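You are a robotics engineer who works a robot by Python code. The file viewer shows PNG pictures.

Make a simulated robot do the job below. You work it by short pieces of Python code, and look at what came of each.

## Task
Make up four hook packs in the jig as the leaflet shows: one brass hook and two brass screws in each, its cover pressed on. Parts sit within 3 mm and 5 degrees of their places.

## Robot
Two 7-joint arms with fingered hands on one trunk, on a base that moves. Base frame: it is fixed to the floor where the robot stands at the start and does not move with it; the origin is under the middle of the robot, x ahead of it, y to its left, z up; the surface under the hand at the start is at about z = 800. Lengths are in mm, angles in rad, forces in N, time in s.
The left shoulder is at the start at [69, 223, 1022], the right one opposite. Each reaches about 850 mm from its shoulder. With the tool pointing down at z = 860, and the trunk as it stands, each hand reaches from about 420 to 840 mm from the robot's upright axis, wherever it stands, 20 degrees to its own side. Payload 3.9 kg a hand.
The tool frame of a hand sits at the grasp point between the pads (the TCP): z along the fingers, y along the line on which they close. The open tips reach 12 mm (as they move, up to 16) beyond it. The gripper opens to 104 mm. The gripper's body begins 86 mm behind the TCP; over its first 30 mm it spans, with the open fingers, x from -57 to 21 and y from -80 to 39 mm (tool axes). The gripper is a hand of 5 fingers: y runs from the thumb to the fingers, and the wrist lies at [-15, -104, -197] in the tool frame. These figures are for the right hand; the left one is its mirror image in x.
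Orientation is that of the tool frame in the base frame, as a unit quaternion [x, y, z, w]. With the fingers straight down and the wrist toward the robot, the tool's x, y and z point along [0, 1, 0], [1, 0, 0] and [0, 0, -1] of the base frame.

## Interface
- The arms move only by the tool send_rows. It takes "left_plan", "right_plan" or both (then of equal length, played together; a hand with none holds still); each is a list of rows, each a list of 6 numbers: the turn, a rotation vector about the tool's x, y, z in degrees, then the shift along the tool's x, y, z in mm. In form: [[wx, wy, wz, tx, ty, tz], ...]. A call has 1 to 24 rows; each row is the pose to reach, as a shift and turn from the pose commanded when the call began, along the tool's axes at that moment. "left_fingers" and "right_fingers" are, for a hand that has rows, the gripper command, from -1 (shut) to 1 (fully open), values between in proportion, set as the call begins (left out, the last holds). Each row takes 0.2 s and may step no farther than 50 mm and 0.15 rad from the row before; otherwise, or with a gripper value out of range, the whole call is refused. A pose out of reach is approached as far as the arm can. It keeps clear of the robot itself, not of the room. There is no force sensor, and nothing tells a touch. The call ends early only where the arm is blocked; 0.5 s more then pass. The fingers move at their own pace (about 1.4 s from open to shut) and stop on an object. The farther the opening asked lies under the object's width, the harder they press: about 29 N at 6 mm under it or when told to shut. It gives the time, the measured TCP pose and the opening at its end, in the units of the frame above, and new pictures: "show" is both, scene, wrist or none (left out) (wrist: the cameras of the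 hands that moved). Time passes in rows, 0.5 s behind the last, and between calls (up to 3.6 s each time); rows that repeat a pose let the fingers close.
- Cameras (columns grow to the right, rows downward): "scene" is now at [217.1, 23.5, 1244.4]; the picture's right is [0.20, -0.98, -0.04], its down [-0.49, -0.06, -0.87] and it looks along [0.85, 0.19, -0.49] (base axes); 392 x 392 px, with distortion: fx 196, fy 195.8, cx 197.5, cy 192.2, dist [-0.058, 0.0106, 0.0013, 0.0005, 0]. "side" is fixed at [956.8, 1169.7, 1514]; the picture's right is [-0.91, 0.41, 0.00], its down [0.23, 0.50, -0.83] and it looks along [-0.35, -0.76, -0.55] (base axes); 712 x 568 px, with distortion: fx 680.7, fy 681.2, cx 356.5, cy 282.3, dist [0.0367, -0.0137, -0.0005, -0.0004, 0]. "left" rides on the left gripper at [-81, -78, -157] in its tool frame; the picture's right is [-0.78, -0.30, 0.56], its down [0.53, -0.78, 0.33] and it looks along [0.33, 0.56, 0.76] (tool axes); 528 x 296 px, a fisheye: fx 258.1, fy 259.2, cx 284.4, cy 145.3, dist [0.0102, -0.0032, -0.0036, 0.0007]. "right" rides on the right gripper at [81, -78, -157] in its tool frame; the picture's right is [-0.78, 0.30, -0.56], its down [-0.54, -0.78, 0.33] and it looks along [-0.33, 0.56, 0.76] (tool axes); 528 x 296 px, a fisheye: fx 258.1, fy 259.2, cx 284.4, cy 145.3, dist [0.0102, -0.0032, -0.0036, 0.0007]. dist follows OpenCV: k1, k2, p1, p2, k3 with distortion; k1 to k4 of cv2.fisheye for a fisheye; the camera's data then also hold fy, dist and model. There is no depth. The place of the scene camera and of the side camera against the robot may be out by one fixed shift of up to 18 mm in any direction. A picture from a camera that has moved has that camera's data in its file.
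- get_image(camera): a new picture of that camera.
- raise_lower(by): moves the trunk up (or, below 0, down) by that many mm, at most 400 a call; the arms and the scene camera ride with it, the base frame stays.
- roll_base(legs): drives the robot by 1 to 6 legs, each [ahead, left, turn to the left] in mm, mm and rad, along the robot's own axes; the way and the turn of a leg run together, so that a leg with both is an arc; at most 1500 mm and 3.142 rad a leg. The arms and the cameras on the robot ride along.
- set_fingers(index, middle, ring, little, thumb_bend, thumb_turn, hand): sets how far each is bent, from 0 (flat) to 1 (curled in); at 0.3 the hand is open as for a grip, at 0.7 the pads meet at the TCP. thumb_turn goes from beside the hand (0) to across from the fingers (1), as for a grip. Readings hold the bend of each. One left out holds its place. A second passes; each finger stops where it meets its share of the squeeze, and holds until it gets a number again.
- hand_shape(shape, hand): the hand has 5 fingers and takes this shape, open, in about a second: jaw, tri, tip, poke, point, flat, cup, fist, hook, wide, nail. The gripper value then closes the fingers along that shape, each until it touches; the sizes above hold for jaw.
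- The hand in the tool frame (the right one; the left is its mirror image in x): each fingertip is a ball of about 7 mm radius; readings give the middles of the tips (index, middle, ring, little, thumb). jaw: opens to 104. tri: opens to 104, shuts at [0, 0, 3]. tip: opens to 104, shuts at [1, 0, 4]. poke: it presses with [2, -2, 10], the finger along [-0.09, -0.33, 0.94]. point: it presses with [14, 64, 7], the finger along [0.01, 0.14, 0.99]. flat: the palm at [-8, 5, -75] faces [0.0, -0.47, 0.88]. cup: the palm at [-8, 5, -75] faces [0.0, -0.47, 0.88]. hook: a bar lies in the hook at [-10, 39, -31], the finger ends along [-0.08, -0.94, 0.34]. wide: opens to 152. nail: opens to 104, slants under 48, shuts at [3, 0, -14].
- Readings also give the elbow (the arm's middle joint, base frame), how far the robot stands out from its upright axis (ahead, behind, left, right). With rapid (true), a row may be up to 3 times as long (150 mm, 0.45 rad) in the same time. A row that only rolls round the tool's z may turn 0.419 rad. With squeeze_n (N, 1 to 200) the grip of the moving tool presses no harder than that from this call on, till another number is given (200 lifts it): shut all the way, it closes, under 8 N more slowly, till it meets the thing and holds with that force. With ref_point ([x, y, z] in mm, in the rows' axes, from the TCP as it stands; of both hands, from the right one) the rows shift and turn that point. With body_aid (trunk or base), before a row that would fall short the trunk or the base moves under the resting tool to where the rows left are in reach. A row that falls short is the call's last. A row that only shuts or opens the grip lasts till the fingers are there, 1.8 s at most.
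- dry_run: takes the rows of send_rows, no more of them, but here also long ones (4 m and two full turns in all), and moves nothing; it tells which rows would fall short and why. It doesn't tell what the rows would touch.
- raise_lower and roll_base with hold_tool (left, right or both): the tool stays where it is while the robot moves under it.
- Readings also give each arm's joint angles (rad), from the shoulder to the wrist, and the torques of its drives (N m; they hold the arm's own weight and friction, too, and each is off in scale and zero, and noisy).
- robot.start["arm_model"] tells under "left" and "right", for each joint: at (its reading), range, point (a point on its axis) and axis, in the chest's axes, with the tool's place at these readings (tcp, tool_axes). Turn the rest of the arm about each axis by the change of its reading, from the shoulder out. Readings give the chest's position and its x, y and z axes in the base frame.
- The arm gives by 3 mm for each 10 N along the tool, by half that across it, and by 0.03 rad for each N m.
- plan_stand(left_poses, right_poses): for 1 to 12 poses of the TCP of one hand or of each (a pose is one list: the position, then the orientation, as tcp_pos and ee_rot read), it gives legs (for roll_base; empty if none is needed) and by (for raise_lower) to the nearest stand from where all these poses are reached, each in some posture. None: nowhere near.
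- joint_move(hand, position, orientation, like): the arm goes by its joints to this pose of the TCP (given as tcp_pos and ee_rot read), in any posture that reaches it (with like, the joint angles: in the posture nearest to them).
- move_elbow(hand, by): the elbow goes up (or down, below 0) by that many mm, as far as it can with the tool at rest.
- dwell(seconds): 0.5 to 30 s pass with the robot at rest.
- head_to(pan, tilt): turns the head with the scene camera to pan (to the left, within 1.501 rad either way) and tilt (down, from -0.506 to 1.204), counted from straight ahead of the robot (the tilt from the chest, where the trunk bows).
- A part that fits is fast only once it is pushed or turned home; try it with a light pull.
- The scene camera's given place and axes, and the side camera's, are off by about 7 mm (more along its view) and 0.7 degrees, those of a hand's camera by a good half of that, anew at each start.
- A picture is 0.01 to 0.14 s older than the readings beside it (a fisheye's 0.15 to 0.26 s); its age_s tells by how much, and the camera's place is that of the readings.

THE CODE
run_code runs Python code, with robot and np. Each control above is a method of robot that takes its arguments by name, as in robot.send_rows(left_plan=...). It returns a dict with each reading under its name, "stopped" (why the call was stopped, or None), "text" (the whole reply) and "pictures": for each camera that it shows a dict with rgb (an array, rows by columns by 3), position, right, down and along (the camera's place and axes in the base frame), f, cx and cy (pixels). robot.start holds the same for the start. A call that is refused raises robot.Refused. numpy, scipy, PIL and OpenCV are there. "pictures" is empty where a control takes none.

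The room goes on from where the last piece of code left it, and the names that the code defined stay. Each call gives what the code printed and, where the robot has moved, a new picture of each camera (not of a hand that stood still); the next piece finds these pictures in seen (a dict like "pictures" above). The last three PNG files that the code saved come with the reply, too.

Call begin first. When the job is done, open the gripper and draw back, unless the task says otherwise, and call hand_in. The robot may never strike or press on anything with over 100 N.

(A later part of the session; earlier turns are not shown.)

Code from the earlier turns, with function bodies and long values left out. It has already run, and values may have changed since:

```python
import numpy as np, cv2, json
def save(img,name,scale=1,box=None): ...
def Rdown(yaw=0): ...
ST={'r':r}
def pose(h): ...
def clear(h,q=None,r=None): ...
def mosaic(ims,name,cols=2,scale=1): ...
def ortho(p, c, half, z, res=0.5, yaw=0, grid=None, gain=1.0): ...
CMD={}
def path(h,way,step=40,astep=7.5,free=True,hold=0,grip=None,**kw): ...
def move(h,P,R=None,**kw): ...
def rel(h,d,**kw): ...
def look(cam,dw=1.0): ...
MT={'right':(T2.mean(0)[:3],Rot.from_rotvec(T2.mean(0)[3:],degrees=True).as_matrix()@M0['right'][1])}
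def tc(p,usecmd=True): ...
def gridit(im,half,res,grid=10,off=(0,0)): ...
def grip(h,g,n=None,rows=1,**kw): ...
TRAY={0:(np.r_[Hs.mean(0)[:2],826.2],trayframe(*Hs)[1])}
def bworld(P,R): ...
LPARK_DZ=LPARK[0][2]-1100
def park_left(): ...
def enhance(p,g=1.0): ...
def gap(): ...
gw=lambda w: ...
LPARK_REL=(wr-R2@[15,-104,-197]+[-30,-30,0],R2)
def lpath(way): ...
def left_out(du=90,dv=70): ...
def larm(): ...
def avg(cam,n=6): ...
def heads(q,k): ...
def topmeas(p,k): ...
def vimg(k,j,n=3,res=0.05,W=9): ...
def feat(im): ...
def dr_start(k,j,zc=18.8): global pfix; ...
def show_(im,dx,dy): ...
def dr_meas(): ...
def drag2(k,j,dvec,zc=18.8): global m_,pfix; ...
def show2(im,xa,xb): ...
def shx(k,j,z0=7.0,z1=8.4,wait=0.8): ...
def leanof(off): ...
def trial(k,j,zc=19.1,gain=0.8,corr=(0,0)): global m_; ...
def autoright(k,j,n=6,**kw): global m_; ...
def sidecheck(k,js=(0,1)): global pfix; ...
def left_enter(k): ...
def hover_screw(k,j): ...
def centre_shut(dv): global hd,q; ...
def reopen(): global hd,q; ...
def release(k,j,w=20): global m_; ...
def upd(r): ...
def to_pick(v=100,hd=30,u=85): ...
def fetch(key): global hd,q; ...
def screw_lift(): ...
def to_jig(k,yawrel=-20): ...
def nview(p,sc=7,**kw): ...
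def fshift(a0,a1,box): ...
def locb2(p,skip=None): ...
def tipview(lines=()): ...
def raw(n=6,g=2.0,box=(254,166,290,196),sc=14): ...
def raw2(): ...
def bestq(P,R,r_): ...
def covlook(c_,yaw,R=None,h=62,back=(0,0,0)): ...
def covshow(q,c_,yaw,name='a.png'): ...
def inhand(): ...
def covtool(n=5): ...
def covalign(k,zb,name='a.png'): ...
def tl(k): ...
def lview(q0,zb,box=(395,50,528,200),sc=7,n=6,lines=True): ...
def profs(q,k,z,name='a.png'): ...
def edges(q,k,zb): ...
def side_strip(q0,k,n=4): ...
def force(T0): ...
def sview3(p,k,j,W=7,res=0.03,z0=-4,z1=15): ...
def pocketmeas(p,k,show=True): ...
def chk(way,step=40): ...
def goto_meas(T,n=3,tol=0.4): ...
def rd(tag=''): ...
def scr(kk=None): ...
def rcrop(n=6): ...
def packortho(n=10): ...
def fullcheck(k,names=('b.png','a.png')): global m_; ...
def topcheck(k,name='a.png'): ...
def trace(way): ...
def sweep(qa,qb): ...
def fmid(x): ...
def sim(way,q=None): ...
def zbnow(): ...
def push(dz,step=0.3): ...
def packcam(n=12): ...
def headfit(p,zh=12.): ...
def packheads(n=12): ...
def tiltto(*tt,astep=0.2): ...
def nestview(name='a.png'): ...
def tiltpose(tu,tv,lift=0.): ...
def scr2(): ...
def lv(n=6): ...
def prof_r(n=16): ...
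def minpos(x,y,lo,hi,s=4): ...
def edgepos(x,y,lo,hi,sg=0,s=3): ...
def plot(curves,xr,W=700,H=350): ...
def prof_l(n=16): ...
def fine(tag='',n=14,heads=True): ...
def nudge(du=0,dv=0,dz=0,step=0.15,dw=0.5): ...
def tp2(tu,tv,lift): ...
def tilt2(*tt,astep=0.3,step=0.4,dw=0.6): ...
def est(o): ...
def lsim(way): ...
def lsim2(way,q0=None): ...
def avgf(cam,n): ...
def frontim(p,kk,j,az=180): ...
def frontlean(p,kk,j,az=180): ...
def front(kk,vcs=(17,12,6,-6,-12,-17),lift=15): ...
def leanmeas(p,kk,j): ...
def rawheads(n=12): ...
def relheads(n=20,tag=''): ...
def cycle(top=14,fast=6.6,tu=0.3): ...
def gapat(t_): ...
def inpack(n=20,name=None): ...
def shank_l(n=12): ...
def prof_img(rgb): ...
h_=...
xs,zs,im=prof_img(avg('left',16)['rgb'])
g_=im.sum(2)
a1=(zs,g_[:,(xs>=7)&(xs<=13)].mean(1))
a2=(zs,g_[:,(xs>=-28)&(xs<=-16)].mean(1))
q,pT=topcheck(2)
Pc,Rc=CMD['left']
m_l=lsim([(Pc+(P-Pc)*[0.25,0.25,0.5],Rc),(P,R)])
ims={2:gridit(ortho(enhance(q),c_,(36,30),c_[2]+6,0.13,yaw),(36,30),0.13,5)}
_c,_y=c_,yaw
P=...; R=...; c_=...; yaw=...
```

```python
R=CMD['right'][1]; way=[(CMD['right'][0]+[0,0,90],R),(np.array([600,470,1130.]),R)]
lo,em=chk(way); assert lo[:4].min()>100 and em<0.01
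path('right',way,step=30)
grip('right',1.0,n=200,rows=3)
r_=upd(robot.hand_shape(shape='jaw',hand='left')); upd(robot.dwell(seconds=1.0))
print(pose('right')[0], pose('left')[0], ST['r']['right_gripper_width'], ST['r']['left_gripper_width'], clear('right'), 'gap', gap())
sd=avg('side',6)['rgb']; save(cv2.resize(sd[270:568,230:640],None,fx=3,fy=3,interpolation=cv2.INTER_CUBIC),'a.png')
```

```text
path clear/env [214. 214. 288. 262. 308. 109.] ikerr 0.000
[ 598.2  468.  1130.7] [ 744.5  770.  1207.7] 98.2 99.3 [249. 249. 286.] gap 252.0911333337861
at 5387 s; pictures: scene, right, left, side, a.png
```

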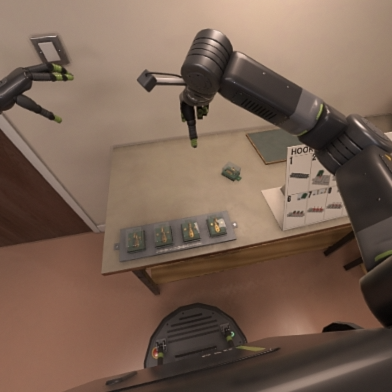

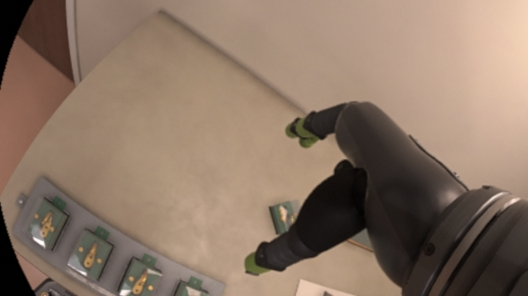

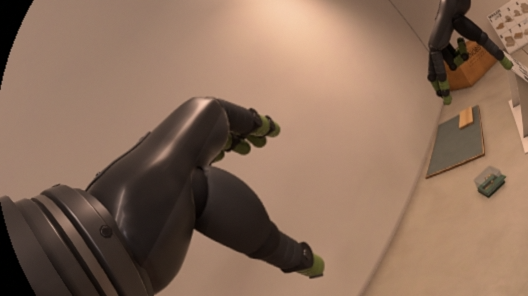

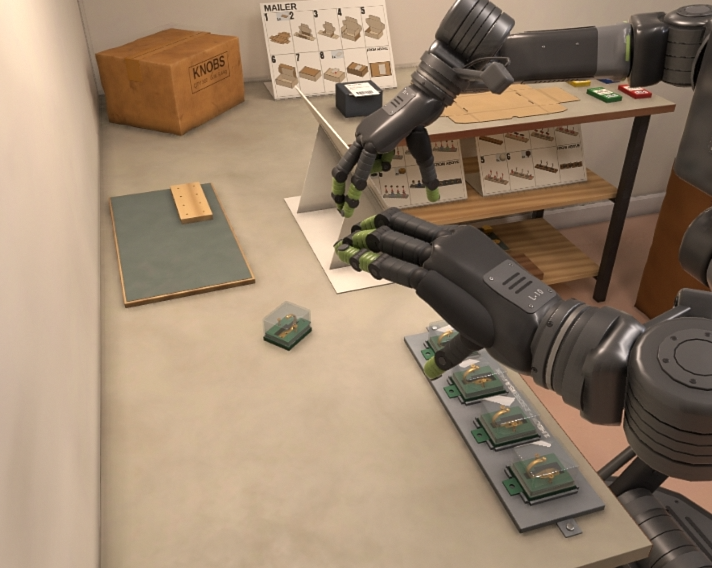

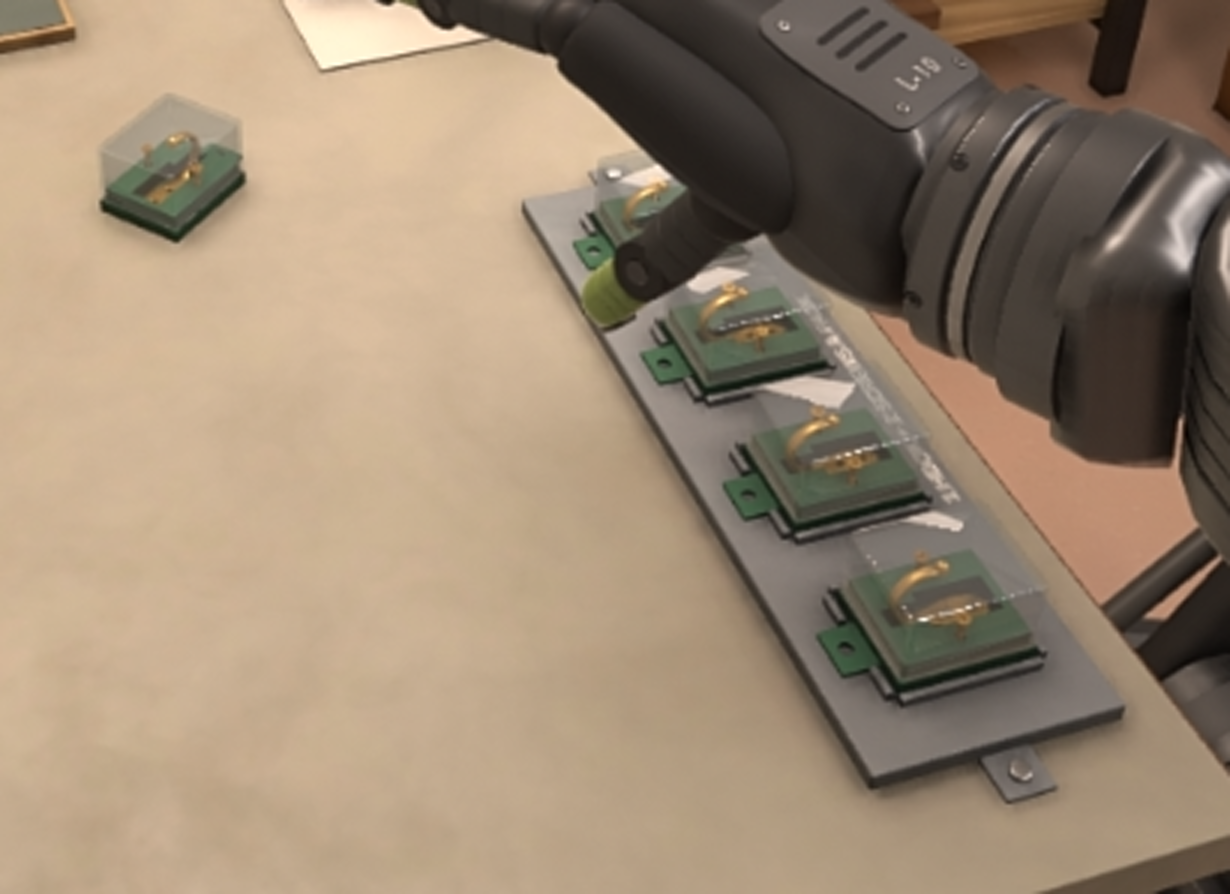

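Request:
hand_in()

```text
Handed in.
```

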